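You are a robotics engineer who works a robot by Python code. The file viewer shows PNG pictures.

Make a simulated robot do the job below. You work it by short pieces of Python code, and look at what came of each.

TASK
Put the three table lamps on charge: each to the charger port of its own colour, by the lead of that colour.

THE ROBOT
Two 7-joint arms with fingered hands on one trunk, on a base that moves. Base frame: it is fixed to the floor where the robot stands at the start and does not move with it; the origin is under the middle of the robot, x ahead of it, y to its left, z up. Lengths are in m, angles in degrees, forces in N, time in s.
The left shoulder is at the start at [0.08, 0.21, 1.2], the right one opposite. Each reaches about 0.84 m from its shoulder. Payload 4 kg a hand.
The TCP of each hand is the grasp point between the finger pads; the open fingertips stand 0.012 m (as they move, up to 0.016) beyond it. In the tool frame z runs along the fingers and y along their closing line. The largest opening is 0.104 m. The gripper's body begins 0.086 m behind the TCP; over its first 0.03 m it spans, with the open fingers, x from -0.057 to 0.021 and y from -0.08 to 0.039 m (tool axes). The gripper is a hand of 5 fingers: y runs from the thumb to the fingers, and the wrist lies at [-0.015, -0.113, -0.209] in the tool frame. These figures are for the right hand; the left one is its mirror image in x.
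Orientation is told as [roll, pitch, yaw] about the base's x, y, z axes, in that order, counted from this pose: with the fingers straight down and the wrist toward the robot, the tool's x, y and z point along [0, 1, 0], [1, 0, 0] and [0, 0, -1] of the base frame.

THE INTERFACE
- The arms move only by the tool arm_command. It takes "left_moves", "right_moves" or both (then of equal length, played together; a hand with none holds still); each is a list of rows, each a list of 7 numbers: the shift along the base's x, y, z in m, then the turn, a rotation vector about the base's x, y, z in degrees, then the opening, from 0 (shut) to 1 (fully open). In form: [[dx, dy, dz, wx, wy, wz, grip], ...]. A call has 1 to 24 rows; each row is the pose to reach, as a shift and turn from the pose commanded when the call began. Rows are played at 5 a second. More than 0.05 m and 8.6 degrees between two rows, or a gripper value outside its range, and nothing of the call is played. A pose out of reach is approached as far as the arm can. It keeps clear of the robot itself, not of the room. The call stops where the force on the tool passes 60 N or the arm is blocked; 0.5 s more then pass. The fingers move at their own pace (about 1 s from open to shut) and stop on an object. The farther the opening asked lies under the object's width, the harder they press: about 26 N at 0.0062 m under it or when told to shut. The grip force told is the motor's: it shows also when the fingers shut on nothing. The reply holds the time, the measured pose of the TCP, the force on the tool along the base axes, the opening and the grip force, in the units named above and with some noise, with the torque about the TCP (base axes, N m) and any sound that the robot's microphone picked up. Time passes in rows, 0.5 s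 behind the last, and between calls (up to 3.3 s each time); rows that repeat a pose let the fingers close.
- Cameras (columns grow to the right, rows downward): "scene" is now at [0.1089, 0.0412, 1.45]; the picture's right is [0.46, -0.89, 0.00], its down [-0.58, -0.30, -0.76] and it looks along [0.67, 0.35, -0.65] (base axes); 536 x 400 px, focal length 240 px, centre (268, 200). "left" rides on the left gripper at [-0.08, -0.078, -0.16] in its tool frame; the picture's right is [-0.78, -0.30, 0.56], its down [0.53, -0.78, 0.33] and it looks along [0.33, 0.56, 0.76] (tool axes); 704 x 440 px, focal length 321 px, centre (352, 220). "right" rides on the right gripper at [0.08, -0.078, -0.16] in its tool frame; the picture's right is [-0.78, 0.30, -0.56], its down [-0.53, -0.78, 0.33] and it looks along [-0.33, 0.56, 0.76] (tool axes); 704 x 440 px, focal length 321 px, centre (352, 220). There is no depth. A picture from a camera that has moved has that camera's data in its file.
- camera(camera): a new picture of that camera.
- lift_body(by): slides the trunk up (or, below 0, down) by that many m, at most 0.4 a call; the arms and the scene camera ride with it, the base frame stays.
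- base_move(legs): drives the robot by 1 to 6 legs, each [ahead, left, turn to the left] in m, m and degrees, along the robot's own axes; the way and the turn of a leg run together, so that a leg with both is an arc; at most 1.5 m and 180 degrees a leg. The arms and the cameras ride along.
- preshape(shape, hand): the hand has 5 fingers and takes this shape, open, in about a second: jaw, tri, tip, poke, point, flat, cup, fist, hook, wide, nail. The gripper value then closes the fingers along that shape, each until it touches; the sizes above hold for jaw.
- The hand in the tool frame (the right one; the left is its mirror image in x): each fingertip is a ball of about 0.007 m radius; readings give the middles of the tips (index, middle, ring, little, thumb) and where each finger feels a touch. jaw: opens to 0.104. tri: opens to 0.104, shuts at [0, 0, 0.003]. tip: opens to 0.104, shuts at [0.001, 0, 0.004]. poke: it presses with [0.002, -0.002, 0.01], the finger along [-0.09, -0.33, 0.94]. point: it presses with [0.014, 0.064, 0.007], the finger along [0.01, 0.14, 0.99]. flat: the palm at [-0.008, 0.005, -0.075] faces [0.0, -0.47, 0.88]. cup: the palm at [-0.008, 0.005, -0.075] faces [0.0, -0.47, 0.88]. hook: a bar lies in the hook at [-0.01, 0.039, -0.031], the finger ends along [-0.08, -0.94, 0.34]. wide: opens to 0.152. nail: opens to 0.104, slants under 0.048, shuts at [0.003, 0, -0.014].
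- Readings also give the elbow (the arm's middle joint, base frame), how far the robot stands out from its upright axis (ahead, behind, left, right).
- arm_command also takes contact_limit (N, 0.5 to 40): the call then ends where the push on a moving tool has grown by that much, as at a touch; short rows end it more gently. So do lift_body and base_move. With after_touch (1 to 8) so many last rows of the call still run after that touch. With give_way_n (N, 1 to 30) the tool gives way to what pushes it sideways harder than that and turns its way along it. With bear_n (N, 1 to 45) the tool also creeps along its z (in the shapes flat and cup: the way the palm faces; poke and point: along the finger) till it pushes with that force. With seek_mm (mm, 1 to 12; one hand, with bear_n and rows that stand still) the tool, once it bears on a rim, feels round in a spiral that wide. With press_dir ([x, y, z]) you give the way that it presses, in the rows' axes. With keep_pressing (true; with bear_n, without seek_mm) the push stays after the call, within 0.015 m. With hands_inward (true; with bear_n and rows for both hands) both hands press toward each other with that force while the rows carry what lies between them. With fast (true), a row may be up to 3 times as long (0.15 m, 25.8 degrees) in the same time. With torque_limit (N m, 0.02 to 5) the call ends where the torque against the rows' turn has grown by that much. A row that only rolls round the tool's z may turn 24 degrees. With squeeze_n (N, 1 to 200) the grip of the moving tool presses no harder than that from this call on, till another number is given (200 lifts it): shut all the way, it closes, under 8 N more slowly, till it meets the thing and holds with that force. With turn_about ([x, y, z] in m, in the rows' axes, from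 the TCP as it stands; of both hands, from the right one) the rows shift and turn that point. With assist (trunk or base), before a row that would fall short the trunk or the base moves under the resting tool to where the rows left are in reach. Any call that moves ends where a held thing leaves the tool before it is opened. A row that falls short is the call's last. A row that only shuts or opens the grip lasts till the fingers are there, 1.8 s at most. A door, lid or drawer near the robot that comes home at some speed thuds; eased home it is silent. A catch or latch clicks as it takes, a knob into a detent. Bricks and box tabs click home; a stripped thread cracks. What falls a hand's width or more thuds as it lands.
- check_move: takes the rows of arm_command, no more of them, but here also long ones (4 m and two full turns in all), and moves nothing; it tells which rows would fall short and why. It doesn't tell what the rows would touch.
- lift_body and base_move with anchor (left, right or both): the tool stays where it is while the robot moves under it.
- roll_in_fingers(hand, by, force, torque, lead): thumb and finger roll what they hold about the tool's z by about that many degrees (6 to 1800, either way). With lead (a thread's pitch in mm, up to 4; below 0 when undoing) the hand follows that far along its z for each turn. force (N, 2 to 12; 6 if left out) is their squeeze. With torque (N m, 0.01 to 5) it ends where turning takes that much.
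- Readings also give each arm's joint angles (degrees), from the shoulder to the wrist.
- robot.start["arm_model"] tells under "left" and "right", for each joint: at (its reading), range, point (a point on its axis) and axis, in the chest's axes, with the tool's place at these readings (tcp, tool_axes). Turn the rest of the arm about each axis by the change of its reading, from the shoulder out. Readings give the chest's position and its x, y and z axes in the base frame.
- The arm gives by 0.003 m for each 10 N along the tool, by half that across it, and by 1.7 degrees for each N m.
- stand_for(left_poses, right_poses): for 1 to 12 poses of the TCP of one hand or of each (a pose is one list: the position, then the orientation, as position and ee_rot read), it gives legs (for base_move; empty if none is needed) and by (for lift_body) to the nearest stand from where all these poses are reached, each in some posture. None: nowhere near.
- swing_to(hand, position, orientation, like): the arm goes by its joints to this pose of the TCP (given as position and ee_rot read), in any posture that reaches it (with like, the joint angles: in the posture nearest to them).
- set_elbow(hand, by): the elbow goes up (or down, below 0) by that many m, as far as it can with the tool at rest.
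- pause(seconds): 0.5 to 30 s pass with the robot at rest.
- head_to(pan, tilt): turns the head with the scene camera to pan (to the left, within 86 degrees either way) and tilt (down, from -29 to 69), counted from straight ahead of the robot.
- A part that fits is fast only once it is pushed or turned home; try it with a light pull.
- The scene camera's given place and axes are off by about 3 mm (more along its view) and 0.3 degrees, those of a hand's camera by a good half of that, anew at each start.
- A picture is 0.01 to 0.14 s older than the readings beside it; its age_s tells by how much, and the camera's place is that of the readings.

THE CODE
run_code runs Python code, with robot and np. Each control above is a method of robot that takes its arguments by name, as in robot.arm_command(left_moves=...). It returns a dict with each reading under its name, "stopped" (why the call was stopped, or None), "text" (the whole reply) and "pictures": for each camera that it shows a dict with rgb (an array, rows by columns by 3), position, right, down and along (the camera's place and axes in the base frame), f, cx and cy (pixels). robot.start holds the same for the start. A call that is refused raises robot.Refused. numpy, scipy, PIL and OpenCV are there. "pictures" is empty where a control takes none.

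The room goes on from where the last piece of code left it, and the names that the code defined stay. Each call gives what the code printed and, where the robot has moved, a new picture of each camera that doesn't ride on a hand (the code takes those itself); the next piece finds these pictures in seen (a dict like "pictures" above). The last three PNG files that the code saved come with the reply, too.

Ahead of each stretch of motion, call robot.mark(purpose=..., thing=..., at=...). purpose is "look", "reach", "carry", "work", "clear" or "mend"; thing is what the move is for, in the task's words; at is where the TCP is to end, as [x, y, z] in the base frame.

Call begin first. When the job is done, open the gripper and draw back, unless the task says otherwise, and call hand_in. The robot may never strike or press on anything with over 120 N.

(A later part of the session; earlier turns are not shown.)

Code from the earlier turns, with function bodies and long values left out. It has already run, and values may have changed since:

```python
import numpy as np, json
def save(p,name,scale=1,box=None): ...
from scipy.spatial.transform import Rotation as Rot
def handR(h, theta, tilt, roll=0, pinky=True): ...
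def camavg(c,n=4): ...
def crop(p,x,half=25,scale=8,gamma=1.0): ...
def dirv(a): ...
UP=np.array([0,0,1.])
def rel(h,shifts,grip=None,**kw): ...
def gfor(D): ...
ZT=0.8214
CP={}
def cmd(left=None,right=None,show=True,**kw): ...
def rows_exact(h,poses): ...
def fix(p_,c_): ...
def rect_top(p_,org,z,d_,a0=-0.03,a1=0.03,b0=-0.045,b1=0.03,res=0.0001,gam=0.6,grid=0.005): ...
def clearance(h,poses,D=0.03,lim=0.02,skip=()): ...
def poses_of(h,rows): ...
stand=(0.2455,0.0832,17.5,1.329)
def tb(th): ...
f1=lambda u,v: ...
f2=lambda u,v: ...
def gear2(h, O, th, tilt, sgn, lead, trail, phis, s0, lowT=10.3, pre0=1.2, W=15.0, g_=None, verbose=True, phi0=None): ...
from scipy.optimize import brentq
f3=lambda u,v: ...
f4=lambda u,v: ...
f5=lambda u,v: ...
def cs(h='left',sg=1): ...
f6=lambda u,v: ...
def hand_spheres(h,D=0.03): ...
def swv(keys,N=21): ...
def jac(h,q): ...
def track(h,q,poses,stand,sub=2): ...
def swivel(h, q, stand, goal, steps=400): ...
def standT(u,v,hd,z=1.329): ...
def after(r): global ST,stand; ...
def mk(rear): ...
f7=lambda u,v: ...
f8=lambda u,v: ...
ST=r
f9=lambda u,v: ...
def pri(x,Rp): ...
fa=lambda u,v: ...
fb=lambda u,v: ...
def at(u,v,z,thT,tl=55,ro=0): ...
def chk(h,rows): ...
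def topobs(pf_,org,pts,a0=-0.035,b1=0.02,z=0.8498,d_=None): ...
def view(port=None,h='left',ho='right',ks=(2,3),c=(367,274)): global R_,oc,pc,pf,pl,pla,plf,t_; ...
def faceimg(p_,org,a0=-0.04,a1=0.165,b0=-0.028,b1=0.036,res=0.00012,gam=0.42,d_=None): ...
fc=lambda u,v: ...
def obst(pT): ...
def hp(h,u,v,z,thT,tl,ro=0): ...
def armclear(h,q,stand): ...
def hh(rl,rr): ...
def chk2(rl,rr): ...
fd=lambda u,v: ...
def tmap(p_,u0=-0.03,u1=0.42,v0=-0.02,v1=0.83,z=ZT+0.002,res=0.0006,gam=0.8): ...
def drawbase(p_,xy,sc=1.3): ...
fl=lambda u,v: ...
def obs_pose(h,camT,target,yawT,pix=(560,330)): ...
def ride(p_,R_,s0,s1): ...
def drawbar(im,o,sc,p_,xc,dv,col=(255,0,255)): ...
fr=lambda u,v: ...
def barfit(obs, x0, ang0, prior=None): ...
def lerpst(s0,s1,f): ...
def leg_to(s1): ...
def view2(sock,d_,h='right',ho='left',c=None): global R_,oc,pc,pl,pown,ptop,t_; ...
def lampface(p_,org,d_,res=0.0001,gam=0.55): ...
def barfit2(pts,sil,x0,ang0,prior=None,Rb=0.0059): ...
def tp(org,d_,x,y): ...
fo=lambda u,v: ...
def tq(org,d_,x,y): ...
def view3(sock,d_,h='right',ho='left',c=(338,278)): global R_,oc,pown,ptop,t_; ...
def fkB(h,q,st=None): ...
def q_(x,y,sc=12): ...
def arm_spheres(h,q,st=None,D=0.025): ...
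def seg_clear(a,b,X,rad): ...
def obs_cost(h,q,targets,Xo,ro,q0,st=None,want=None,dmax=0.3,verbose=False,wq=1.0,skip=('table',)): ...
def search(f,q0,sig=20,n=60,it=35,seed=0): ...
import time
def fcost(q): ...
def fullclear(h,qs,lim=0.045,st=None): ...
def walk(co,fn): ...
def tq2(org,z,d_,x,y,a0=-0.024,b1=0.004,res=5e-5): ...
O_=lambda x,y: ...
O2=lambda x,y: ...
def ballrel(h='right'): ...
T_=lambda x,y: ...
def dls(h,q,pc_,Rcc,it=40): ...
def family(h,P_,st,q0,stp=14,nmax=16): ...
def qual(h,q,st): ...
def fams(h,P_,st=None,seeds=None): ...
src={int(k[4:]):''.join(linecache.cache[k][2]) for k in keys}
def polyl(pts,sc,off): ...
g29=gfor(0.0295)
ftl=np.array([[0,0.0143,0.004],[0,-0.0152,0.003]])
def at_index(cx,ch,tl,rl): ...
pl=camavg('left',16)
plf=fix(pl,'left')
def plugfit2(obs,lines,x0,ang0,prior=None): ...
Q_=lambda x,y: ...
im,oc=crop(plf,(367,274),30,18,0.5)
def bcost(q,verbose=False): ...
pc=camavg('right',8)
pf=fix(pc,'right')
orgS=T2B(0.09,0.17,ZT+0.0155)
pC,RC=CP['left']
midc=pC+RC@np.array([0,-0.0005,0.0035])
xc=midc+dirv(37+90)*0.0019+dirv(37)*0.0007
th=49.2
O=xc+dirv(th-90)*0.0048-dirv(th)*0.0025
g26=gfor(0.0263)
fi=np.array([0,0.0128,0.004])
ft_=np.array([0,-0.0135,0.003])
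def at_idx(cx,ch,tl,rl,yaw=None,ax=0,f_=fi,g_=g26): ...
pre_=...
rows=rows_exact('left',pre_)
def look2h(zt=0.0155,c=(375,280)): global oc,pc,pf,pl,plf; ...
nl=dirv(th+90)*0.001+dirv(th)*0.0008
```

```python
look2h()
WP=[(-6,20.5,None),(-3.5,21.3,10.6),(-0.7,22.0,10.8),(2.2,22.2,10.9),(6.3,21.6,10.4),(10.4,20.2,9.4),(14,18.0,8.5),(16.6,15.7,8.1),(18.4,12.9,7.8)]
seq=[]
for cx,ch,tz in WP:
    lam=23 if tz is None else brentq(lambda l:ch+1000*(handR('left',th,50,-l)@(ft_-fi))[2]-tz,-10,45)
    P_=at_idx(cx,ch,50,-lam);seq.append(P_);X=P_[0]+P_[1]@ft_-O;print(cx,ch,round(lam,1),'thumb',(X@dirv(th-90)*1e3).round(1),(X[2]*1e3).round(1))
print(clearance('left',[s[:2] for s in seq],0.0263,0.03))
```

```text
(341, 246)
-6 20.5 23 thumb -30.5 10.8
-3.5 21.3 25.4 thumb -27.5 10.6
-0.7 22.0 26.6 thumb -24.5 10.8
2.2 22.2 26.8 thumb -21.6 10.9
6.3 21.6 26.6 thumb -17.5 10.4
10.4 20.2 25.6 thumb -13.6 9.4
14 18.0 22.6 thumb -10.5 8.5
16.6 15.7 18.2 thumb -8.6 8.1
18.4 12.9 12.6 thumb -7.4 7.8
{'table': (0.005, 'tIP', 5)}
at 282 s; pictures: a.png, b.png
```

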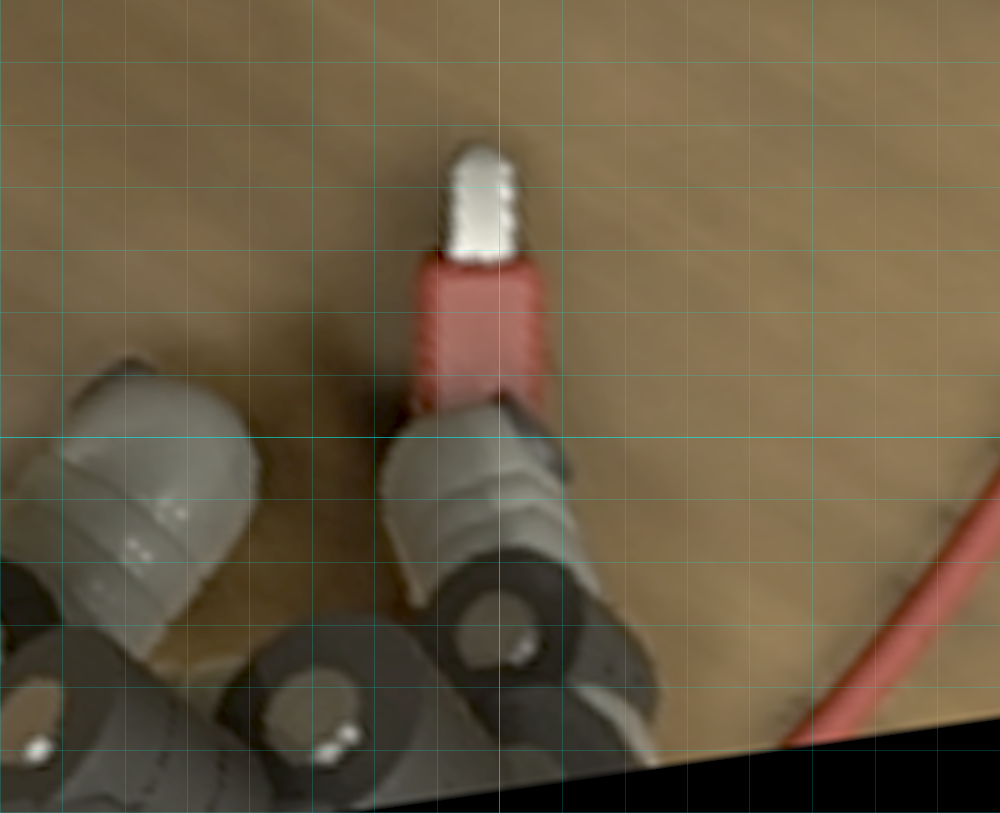

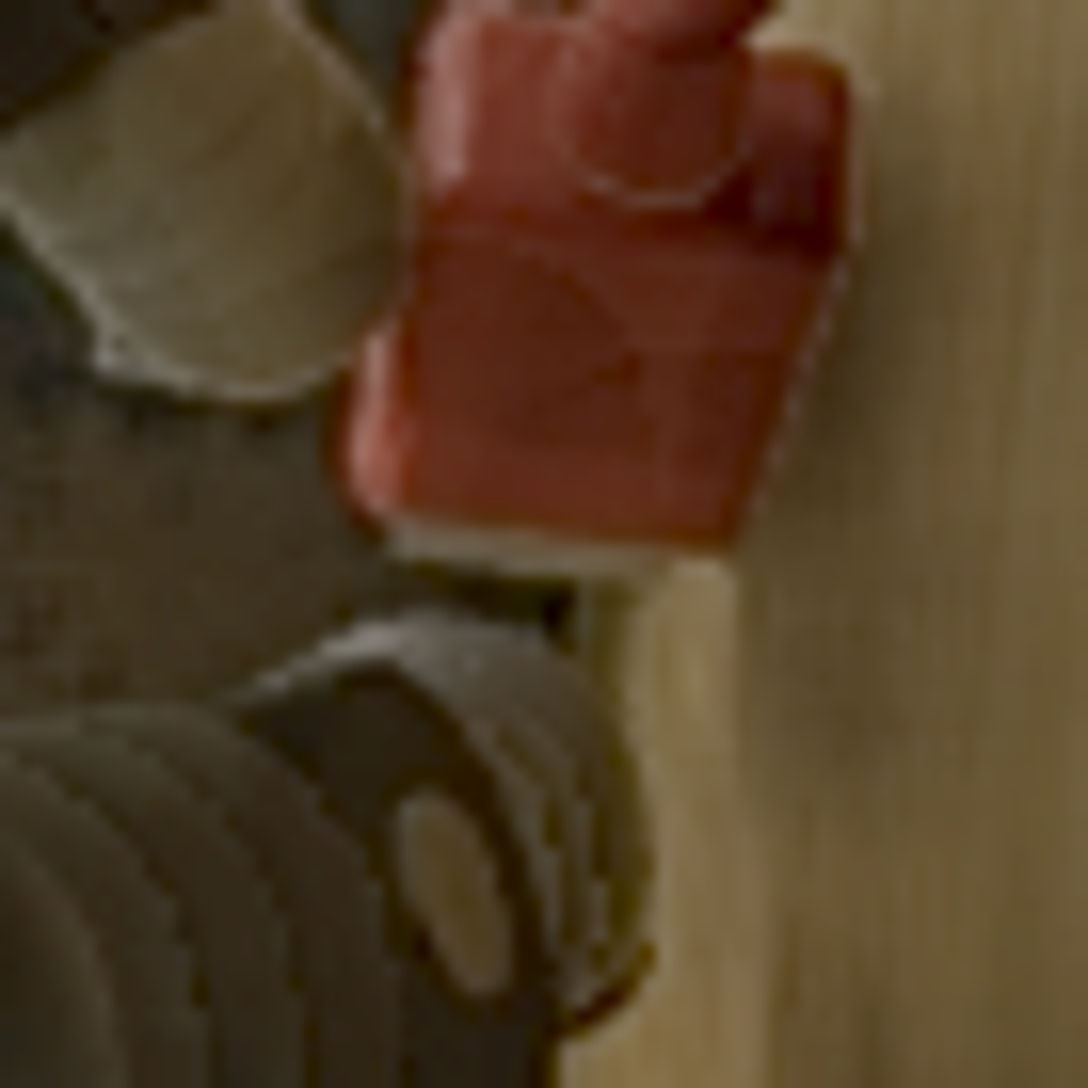

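```python
def relrows(seq,i0,i1):
    b_=seq[i0];return [list(p_-b_[0])+list(np.degrees(Rot.from_matrix(Rh@b_[1].T).as_rotvec()))+[g_] for p_,Rh,g_ in seq[i0+1:i1+1]]
robot.mark(purpose='work',thing='red lead, flat plug (roll it flat in the fingers)',at=list(map(float,CP['left'][0]+seq[-1][0]-seq[0][0])))
r=cmd(left=relrows(seq,0,4))
```

```text
t 284.5 stopped: None {}
  left [0.7093, 0.1232, 0.8388] [50.1, -27.1, -41.0] F [-0.9, -0.5, 0.2] T [0.01, 0.01, 0.01] w 0.0107 gf 0.1
     q [-6.2, -31.4, -5.1, 112.6, -86.1, -19.1, 42.6] elbowT [-0.368  0.421  0.945] tips [-0.0009, 0.0125, 0.004] [0.0, -0.0134, 0.0022]
   >> left_touch: [[-0.0041, 0.0078, 0.0062], -, -, -, -]
   >> left joints allow a turn about the tool's z of: [0.0, 0.0]
at 284 s; pictures: scene
```

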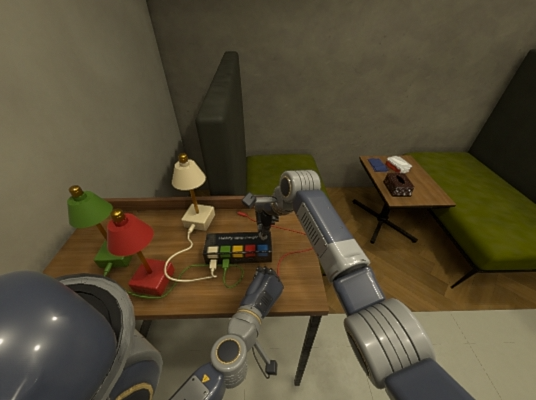

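```python
look2h(0.012)
```

```text
(341, 246)
at 286 s; pictures: a.png, b.png
```

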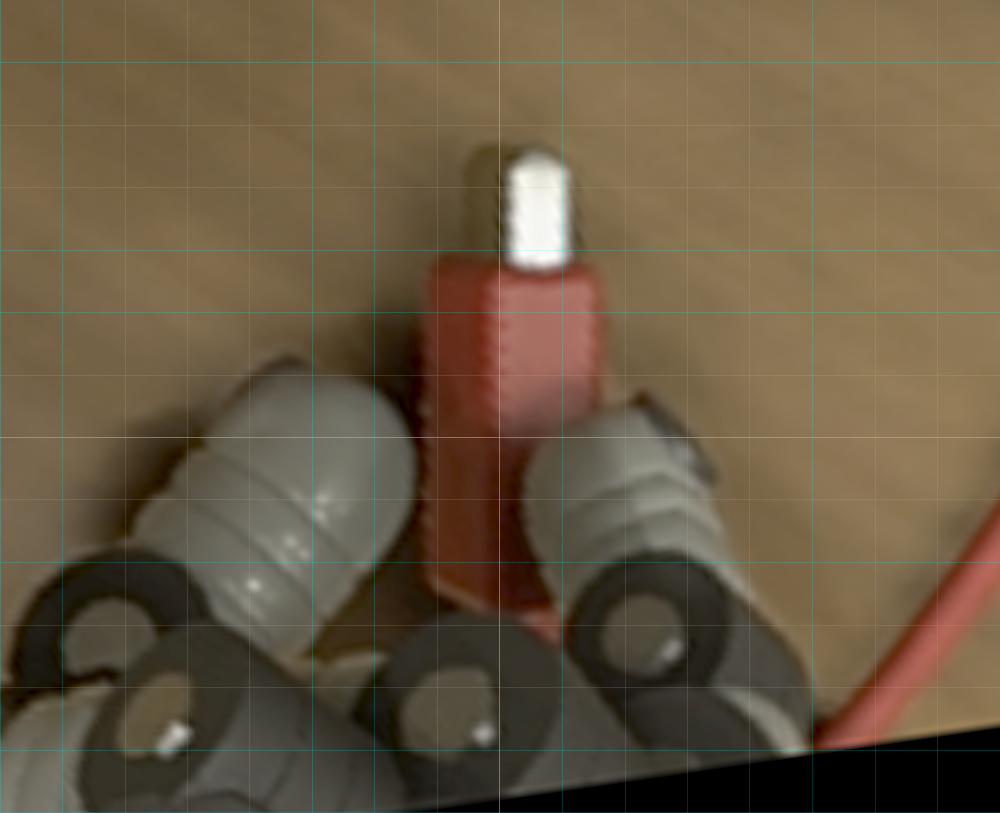

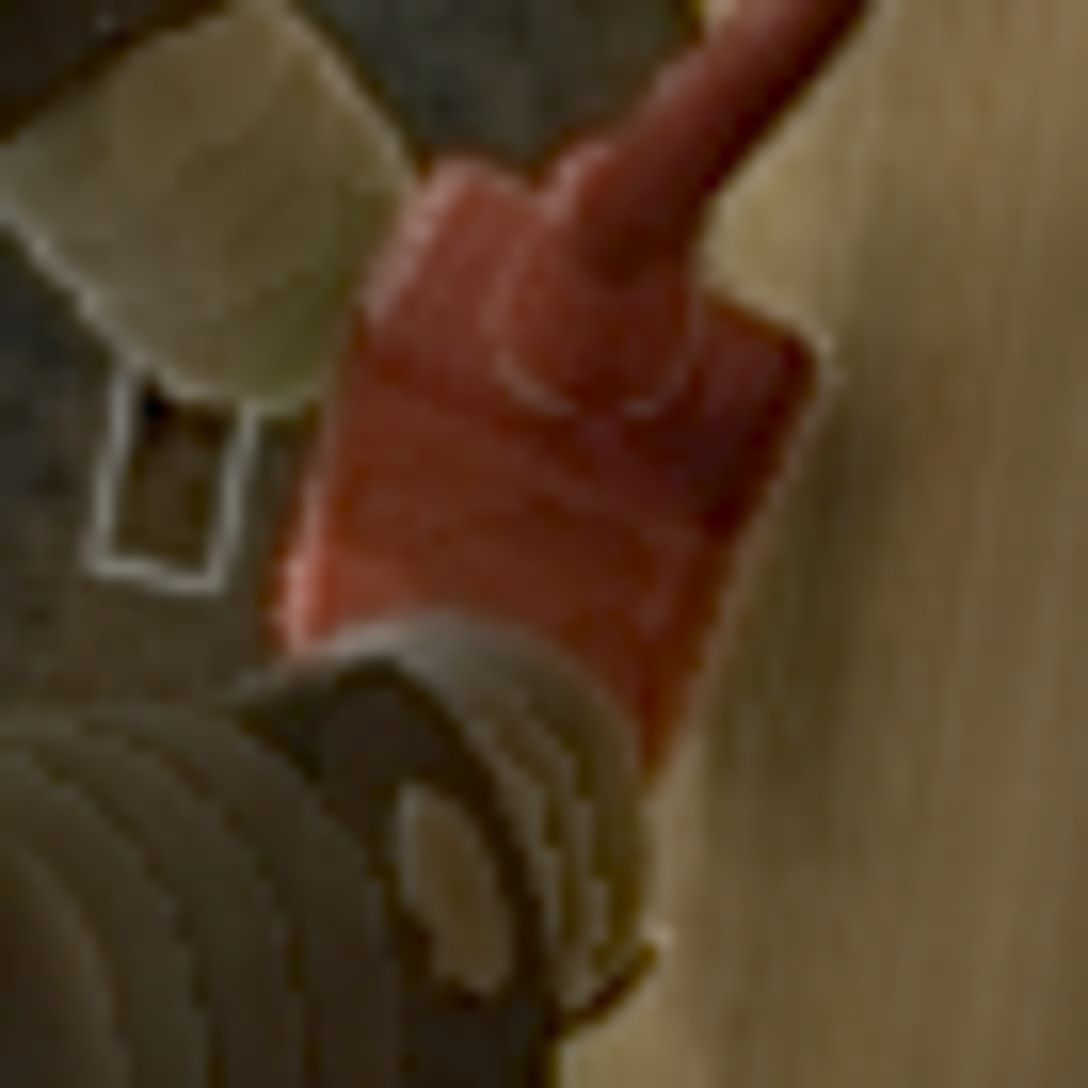

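```python
WP2=[(5.2,21.6,None),(4.3,20.0,9.4),(6.75,19.4,9.1),(9.6,18.6,8.6),(12.8,16.9,8.2),(15.8,14.7,8.1),(18.5,11.7,8.0),(20.8,8.2,8.0)]
seq2=[]
for cx,ch,tz in WP2:
    lam=26.6 if tz is None else brentq(lambda l:ch+1000*(handR('left',th,50,-l)@(ft_-fi))[2]-tz,-10,45)
    P_=at_idx(cx,ch,50,-lam);seq2.append(P_);X=P_[0]+P_[1]@ft_-O;print(cx,ch,round(lam,1),'thumb',(X@dirv(th-90)*1e3).round(1),(X[2]*1e3).round(1))
rows=relrows(seq2,0,7);print(chk('left',rows))
for o_ in track('left',ST['left_joint angles'],poses_of('left',rows),stand): print(o_)
```

```text
5.2 21.6 26.6 thumb -18.6 10.4
4.3 20.0 25.2 thumb -19.8 9.4
6.75 19.4 24.4 thumb -17.5 9.1
9.6 18.6 23.7 thumb -14.7 8.6
12.8 16.9 20.7 thumb -12.0 8.2
15.8 14.7 15.9 thumb -9.7 8.1
18.5 11.7 9.5 thumb -7.5 8.0
20.8 8.2 1.8 thumb -5.5 8.0
every row is in reach
(array([ -6., -30.,  -5., 113., -77., -20.,  33.]), array([-0.367,  0.419,  0.941]), 0.0)
(array([ -7., -29.,  -5., 113., -74., -21.,  29.]), array([-0.363,  0.418,  0.939]), 0.0)
(array([ -7., -29.,  -5., 113., -71., -22.,  26.]), array([-0.359,  0.418,  0.936]), 0.0)
(array([-10., -27.,  -5., 113., -63., -26.,  17.]), array([-0.349,  0.418,  0.932]), 0.0)
(array([-13., -24.,  -3., 114., -53., -32.,   5.]), array([-0.334,  0.417,  0.925]), 0.0001)
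(array([-16., -20.,  -3., 115., -45., -41.,  -6.]), array([-0.316,  0.409,  0.916]), 0.0001)
(array([-18., -15.,  -3., 114., -40., -51., -16.]), array([-0.297,  0.394,  0.906]), 0.0)
at 288 s; pictures: scene
```

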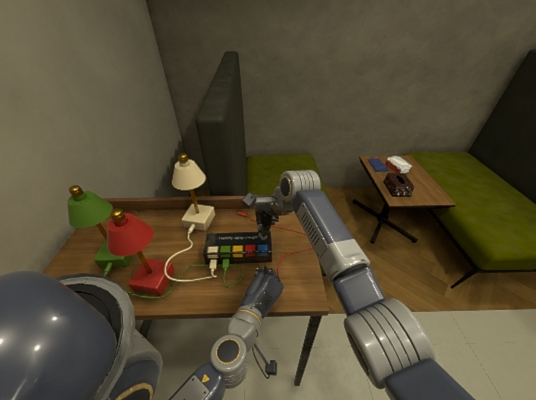

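```python
r=cmd(left=relrows(seq2,0,5))
look2h(0.01)
```

```text
t 292.6 stopped: None {}
  left [0.7169, 0.1162, 0.8359] [50.0, -16.1, -40.9] F [-0.6, -0.2, -0.2] T [0.03, -0.01, 0.0] w 0.0108 gf 0.0
     q [-13.0, -25.2, -3.6, 114.8, -54.3, -32.1, 6.2] elbowT [-0.333  0.422  0.928] tips [-0.0009, 0.0125, 0.004] [0.0, -0.0134, 0.0022]
   >> left joints allow a turn about the tool's z of: [120.0, -110.0]
(341, 246)
at 293 s; pictures: scene, a.png, b.png
```

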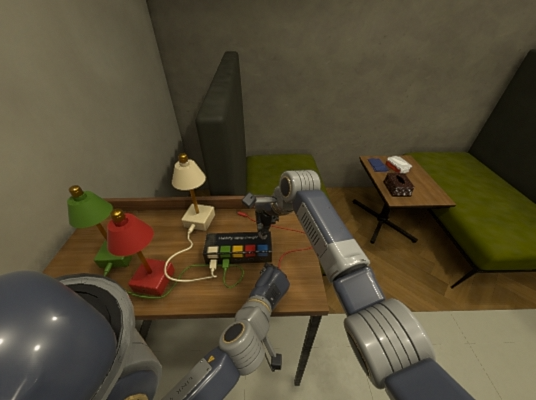

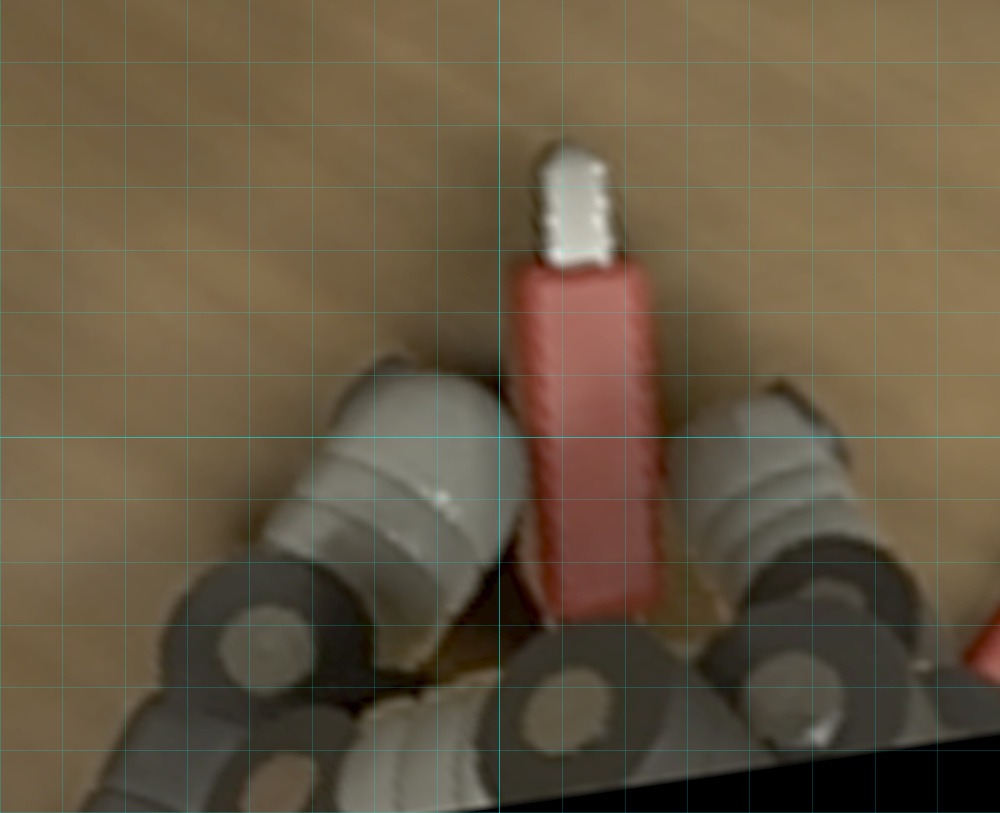

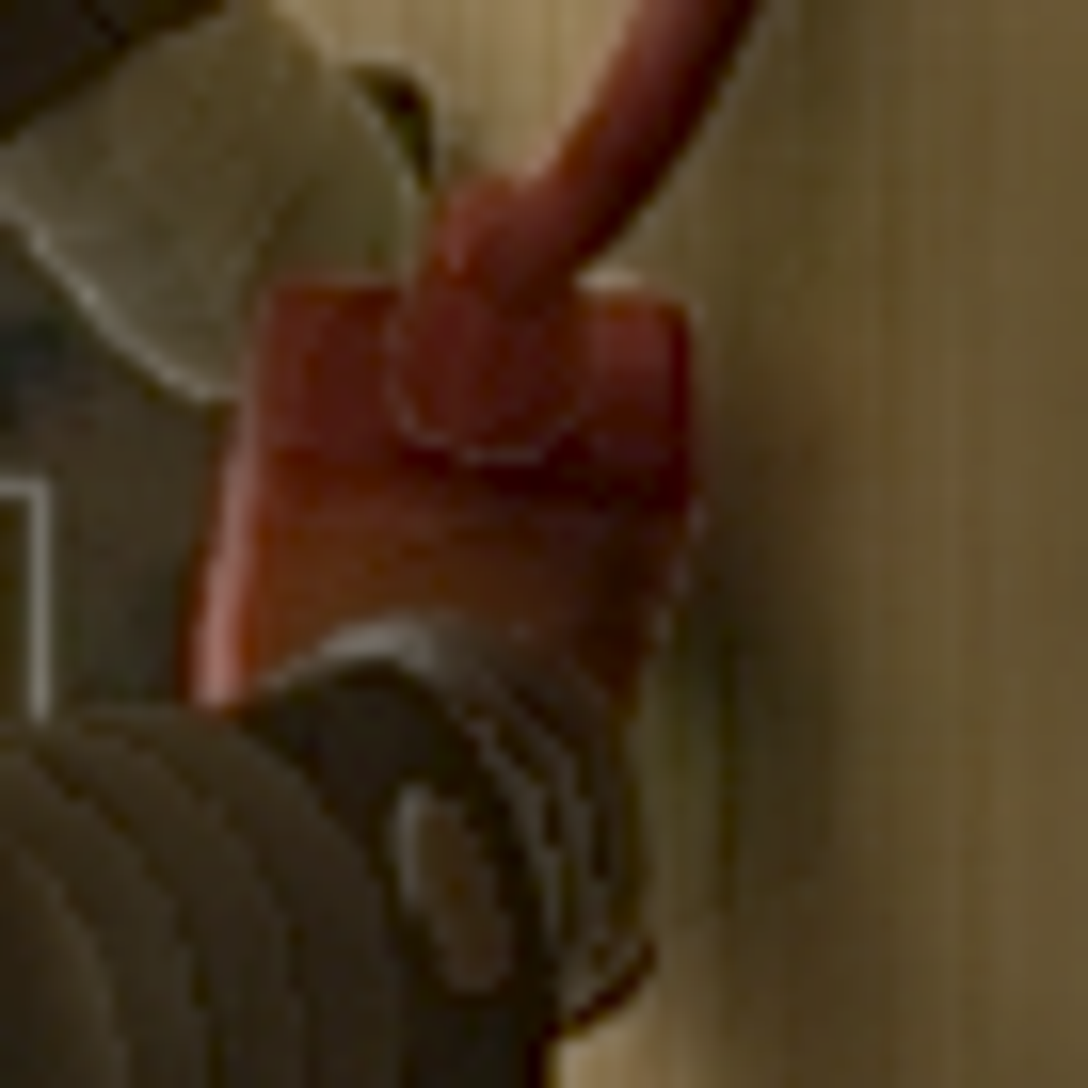

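```python
def sim2d(traj,T,par,dt=0.002,rec=False):
    # traj: (n,K,4) index x,z, roll lam (deg, + = index higher), D ; plug standing, right face at x=0
    n,K,_=traj.shape;A_,B_,rc=7.75,4.8,1.0
    x=np.full(n,-B_)+par['ex'];z=np.full(n,A_);ph=np.zeros(n);c=10e-3;cr=c*36
    ft=np.zeros((8,n));steps=int(T/dt);prev=None;hist=[]
    for it in range(steps):
        s=min(it/(steps-1)*(K-1)*1.12,K-1);i=min(int(s),K-2);f=s-i;w=traj[:,i]*(1-f)+traj[:,i+1]*f
        tt=it/steps;lam=np.radians(w[:,2]);ex,ez=np.cos(lam),np.sin(lam)
        ix=w[:,0]+par['dx']*tt;iz=w[:,1]+par['ez']+par['dz']*tt;D=w[:,3]+par['eD']
        tx,tz=ix-D*ex,iz-D*ez
        up=np.maximum(0,np.maximum(7.0-tz,6.5-iz));iz=iz+up;tz=tz+up
        balls=[(ix,iz,6.8,par['mu'],0.8),(tx,tz,7.5,par['mu'],0.8),(ix+7.5*ez,iz-7.5*ex,0.8,par['mn'],1.2),(tx+8*ez,tz-8*ex,0.8,par['mn'],1.2)]
        if prev is None: prev=([(b[0],b[1]) for b in balls],lam,x.copy(),z.copy(),ph.copy())
        dl=lam-prev[1];dxp,dzp,dph=x-prev[2],z-prev[3],-(ph-prev[4]) # ccw angle of plug
        sp,cp=np.sin(ph),np.cos(ph)
        Fx=-par['kc']*(x+B_);Fz=np.full(n,-0.05);M=par['tau']*ph/1.57+par['t0']
        for j,(bx,bz,rb,mu,k) in enumerate(balls):
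            rx,rz=bx-x,bz-z;l=rx*sp+rz*cp;t=rx*cp-rz*sp
            ql,qt=l-np.clip(l,-(A_-rc),A_-rc),t-np.clip(t,-(B_-rc),B_-rc);dd=np.hypot(ql,qt)+1e-9
            nx,nz=(ql*sp+qt*cp)/dd,(ql*cp-qt*sp)/dd;pen=np.maximum(0,rb+rc-dd);N=k*pen
            cx,cz=bx-nx*(dd-rc),bz-nz*(dd-rc);gx,gz=-nz,nx
            vx=(bx-prev[0][j][0])-dl*(cz-bz)-(dxp-dph*(cz-z));vz=(bz-prev[0][j][1])+dl*(cx-bx)-(dzp+dph*(cx-x))
            ft[j]=np.clip(ft[j]*(1-dt*par['creep'])+1.0*(vx*gx+vz*gz),-mu*N,mu*N)
            fx,fz=-N*nx+ft[j]*gx,-N*nz+ft[j]*gz;Fx=Fx+fx;Fz=Fz+fz;M=M+(cx-x)*fz-(cz-z)*fx
        for j,(sl,st) in enumerate(((1,1),(1,-1),(-1,1),(-1,-1))):
            ox=sl*(A_-rc)*sp+st*(B_-rc)*cp;oz=sl*(A_-rc)*cp-st*(B_-rc)*sp-rc;N=1.5*np.maximum(0,-(z+oz))
            ft[4+j]=np.clip(ft[4+j]*(1-dt*par['creep'])-0.8*(dxp-dph*oz),-par['mt']*N,par['mt']*N)
            Fx=Fx+ft[4+j];Fz=Fz+N;M=M+ox*N-oz*ft[4+j]
        prev=([(b[0],b[1]) for b in balls],lam,x.copy(),z.copy(),ph.copy())
        x=x+Fx/c*dt;z=z+Fz/c*dt;ph=ph-M/cr*dt*0.5
        if rec and it%int(steps/14)==0: hist.append(np.degrees(ph))
    return np.degrees(ph),x-(ix+tx)/2,z,np.array(hist)
def mkpar(n,seed=0,err=1.0):
    rs=np.random.RandomState(seed);U_=lambda a,b:rs.uniform(a,b,n)
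    return dict(mu=U_(0.5,1.2),mt=U_(0.25,0.9),mn=U_(0.1,0.25),tau=U_(0.5,3),t0=U_(0,0.2),kc=U_(0,0.004),creep=U_(0.1,0.8),ex=rs.normal(0,0.5*err,n),ez=rs.normal(0,0.5*err,n),dx=rs.normal(0,0.8*err,n),dz=rs.normal(0,0.8*err,n),eD=rs.normal(0,0.6*err,n))
n_=400;par=mkpar(n_)
A1=np.array([(-0.6,23,22,29.5),(-0.6,19.9,22,29.5),(2.3,19.9,22.1,29.5),(5.6,19.5,21.3,29.5),(9,18.6,19.4,29.5),(12.1,17.3,16.6,29.5),(15.4,15.4,13,29.5),(18.8,12.9,8,29.5),(21.2,10,2.4,29.5),(22.2,8.3,1.2,29.5)])
A2a=np.array([(-6,23.5,23,26.3),(-6,20.5,23,26.3)]+[(w[0]-0.3,w[1],26,26.3) for w in WP[1:5]])
tt0=time.time()
for nm,A_ in (('try1',A1),('try2a',A2a)):
    ph,dx_,z_,hist=sim2d(np.repeat(A_[None],n_,0),0.2*len(A_),par,rec=True)
    print(nm,np.percentile(ph,[10,30,50,70,90]).round(0),'flat',(ph>70).mean(),time.time()-tt0);print(np.median(hist,1).round(0))
```

```text
try1 [ 4. 17. 68. 76. 83.] flat 0.48 1.4095845222473145
[-0.  1.  5. 13. 21. 30. 39. 46. 53. 53. 56. 60. 65. 68. 68.]
try2a [ 3. 29. 39. 41. 44.] flat 0.0 2.2837181091308594
[-0.  0.  1.  1.  4.  7. 11. 14. 18. 21. 25. 30. 35. 39. 39.]
at 293 s; pictures: none, as the robot has not moved
```

```python
import inspect
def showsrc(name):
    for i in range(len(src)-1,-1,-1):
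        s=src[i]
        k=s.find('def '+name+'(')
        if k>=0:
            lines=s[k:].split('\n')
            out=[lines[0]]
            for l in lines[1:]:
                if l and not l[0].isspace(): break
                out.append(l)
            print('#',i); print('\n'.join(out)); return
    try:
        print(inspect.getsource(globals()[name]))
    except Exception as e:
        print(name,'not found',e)
print(len(src))
for n in ['look2h','sim2d','mkpar','at_idx','relrows','cmd','brief','pose','gfor','hp','handR','rows_exact','rel','rows_for']:
    showsrc(n)
```

```text
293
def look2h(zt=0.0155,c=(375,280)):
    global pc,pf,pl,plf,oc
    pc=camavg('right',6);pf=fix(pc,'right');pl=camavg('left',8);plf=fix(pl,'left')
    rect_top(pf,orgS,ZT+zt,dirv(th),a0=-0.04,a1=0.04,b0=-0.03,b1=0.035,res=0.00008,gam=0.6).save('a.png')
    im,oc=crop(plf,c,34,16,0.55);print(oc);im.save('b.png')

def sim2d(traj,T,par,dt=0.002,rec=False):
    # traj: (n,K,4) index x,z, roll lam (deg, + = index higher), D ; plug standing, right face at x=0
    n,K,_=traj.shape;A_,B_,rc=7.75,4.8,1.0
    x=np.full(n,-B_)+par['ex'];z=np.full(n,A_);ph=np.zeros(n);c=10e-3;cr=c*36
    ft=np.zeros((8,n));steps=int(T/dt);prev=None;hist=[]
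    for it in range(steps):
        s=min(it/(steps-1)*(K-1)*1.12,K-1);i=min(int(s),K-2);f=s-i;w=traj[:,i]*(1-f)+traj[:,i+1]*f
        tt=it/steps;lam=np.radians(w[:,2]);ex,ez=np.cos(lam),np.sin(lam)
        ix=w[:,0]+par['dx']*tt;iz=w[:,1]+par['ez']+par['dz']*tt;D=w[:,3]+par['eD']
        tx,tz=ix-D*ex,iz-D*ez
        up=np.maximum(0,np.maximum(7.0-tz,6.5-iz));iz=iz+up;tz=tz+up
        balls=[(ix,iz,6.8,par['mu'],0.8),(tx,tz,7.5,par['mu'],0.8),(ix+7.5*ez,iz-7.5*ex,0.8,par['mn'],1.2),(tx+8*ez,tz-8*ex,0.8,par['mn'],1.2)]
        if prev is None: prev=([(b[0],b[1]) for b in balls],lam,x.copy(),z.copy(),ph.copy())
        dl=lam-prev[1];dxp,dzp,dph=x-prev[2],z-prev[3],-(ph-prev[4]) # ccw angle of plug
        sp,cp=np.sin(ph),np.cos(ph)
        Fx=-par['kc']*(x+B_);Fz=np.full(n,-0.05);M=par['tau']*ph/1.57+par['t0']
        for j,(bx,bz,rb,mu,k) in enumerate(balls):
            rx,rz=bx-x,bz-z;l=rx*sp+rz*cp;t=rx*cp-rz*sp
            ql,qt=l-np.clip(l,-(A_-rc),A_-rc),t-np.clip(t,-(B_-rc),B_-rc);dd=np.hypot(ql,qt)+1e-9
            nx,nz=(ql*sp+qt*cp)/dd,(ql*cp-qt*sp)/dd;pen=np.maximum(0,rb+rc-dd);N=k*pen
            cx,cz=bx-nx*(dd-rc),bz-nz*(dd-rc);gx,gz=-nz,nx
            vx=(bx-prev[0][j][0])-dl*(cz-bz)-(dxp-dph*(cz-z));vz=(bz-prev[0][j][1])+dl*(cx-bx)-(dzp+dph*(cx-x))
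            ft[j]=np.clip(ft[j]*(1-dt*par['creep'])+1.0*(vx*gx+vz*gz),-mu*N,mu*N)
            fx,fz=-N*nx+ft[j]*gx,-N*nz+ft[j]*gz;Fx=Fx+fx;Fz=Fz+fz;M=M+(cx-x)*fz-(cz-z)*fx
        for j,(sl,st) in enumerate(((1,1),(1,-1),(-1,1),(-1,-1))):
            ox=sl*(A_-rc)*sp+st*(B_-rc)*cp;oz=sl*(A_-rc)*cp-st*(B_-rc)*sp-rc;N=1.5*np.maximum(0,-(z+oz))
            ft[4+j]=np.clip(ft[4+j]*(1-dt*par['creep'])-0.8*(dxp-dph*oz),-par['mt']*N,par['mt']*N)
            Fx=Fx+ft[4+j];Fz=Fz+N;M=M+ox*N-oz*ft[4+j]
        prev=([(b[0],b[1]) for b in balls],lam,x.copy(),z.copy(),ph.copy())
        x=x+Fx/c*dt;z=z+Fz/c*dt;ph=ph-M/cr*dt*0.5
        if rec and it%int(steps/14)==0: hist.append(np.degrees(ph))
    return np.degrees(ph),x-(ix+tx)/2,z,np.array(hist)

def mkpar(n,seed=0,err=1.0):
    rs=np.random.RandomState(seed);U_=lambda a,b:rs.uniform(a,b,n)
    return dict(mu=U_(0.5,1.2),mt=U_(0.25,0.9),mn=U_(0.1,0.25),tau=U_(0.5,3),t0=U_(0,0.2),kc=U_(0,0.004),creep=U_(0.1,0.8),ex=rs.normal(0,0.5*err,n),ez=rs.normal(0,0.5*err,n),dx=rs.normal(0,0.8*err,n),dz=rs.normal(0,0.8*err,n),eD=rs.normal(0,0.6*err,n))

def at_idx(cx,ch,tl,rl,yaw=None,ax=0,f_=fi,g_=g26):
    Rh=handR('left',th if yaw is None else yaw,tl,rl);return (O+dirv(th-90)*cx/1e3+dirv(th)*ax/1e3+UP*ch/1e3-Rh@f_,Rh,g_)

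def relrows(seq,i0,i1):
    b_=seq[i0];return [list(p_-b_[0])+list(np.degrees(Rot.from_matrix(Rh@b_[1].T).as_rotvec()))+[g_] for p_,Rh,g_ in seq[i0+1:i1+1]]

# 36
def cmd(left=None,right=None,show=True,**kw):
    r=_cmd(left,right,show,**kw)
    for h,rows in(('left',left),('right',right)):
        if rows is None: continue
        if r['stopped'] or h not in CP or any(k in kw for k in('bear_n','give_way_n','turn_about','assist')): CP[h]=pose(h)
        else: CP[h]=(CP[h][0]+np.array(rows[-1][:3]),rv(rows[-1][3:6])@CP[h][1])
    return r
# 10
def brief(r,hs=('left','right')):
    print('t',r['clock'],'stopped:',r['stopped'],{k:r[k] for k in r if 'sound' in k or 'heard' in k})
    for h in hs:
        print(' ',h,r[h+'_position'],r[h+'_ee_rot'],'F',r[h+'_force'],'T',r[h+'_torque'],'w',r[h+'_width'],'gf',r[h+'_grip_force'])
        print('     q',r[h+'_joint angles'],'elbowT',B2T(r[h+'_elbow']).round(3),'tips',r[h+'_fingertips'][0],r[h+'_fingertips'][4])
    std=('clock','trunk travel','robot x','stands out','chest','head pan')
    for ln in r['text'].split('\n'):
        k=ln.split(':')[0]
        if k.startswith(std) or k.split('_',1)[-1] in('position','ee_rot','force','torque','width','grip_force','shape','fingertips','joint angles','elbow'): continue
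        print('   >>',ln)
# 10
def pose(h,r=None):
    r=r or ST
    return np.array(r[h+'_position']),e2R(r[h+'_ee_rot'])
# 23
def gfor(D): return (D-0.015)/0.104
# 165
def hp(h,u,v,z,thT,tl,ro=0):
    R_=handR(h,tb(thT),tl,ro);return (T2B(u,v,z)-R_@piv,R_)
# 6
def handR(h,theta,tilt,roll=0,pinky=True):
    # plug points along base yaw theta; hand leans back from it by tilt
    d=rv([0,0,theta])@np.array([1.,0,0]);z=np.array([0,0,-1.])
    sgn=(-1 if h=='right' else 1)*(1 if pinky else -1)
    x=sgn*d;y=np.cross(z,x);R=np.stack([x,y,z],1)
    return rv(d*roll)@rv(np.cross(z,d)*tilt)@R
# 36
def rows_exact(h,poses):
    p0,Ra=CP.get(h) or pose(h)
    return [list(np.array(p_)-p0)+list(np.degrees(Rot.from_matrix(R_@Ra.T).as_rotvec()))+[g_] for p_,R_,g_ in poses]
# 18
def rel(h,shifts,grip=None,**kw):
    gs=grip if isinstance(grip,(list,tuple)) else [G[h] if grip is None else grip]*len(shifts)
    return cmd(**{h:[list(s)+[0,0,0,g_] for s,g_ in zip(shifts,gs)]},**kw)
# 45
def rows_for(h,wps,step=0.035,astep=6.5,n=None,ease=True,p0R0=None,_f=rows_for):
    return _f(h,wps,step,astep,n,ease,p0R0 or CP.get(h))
at 293 s; pictures: none, as the robot has not moved
```

```python
look2h()
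sc=camavg('scene',3);save(sc,'c.png') if False else None
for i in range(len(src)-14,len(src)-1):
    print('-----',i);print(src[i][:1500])
```

```text
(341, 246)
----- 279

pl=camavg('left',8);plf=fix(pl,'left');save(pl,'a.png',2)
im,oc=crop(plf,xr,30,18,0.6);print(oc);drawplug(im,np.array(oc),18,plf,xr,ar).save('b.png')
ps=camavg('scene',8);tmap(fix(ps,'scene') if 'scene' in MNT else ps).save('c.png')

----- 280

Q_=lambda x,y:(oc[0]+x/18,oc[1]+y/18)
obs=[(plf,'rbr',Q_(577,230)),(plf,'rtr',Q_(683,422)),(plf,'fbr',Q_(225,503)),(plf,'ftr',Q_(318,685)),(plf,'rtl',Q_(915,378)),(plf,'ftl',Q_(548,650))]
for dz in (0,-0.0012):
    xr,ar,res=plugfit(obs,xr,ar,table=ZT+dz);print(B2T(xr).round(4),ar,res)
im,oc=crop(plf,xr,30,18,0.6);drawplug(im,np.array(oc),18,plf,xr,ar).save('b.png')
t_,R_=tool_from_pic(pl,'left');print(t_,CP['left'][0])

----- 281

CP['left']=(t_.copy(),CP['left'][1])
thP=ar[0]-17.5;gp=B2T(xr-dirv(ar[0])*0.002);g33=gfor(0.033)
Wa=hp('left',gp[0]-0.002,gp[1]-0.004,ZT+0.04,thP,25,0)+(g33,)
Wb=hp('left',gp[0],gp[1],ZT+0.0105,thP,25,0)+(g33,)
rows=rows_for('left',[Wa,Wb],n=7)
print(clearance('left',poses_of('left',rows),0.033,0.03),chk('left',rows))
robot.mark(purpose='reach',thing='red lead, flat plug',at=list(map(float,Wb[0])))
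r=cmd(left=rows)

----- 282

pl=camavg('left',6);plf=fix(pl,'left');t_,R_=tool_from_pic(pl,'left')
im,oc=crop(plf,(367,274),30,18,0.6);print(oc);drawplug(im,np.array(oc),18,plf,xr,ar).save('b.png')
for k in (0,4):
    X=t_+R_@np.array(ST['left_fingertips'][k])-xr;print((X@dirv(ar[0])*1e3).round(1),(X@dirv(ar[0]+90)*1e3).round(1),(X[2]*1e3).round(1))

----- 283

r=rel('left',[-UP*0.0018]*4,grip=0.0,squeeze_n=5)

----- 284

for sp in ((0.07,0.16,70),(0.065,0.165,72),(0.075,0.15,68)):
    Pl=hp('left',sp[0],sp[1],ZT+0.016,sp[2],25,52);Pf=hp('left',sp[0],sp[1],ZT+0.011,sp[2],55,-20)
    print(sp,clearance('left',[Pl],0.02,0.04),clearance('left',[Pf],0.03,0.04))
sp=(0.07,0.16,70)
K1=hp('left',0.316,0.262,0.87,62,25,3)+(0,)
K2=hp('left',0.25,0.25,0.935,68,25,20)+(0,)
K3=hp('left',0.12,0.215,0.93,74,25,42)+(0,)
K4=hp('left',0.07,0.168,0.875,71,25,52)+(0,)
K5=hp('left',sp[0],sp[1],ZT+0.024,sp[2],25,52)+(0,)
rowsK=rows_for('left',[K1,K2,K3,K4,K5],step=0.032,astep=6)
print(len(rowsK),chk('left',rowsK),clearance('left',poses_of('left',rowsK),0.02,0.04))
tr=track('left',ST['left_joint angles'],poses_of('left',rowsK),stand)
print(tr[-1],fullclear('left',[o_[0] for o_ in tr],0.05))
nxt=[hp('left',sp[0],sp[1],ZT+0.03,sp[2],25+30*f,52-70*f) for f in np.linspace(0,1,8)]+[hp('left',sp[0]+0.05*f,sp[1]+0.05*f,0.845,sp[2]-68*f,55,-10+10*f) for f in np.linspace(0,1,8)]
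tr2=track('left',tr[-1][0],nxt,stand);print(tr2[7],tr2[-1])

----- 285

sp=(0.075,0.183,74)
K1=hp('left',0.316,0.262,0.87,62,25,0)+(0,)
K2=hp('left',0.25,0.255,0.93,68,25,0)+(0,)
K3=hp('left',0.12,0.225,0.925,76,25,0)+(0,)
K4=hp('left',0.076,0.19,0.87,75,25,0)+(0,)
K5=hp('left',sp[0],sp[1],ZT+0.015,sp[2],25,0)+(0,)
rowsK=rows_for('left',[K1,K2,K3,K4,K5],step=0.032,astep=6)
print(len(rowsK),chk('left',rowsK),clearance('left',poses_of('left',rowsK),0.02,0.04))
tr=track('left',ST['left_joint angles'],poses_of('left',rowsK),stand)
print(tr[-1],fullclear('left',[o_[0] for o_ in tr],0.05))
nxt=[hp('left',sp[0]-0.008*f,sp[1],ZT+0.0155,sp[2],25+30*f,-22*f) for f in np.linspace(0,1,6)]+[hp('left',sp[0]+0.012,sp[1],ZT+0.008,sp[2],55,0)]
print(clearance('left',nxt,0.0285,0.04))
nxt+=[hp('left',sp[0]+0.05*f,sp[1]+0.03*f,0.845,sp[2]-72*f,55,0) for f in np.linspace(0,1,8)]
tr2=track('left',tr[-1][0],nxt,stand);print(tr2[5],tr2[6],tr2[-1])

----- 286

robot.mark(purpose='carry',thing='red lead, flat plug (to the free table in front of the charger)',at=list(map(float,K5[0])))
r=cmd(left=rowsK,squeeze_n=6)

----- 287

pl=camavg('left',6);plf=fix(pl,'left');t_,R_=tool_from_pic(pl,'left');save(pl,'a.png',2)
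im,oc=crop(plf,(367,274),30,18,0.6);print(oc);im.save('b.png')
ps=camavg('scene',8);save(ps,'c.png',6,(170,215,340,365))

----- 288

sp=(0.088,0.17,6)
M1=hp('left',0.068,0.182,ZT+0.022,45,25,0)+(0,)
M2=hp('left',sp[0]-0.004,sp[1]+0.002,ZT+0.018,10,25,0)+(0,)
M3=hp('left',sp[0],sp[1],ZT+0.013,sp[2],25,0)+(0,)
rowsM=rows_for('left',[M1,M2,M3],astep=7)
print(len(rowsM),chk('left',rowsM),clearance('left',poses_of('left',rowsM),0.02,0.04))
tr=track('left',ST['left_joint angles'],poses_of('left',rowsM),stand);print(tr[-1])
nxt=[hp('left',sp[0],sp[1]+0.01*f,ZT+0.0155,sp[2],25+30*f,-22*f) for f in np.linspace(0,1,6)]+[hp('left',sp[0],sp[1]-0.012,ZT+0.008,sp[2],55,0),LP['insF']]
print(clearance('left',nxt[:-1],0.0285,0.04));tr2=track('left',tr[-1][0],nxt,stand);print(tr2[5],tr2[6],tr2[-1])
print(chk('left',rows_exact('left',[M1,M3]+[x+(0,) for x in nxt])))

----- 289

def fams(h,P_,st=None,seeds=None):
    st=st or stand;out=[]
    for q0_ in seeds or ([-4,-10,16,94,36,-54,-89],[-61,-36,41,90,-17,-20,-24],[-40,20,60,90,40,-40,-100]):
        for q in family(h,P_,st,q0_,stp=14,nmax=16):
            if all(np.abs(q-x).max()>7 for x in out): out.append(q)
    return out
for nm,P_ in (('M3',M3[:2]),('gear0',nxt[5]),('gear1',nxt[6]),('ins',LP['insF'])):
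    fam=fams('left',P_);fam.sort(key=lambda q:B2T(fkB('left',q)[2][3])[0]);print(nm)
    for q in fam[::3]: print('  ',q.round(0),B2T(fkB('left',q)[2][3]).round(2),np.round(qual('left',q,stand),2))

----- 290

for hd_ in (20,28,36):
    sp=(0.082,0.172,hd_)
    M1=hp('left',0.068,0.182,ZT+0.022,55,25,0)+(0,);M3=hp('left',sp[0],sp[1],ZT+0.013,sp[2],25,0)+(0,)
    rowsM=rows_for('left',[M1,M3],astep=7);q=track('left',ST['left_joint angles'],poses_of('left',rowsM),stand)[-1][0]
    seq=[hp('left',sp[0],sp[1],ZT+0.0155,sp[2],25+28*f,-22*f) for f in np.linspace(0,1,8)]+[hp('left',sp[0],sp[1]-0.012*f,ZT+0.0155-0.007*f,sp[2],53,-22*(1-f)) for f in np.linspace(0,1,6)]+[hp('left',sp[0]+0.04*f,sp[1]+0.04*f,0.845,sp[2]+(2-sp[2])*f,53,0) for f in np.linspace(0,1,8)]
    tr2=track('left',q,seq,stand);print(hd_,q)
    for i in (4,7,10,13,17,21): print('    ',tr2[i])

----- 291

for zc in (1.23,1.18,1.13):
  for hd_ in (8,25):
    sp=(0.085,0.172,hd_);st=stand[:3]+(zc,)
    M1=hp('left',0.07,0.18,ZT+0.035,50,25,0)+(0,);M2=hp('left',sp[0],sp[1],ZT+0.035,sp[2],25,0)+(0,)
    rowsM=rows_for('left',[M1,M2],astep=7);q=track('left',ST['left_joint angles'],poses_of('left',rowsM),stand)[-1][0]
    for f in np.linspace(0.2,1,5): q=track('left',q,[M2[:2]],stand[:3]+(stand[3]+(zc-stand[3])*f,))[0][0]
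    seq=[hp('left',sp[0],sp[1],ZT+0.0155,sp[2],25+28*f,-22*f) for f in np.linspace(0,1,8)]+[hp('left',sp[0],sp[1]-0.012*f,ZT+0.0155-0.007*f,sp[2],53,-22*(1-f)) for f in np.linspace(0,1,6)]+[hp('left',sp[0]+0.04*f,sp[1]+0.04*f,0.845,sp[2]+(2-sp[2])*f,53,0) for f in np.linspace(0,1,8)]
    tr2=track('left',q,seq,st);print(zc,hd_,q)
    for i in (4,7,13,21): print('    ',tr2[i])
at 293 s; pictures: a.png, b.png
```

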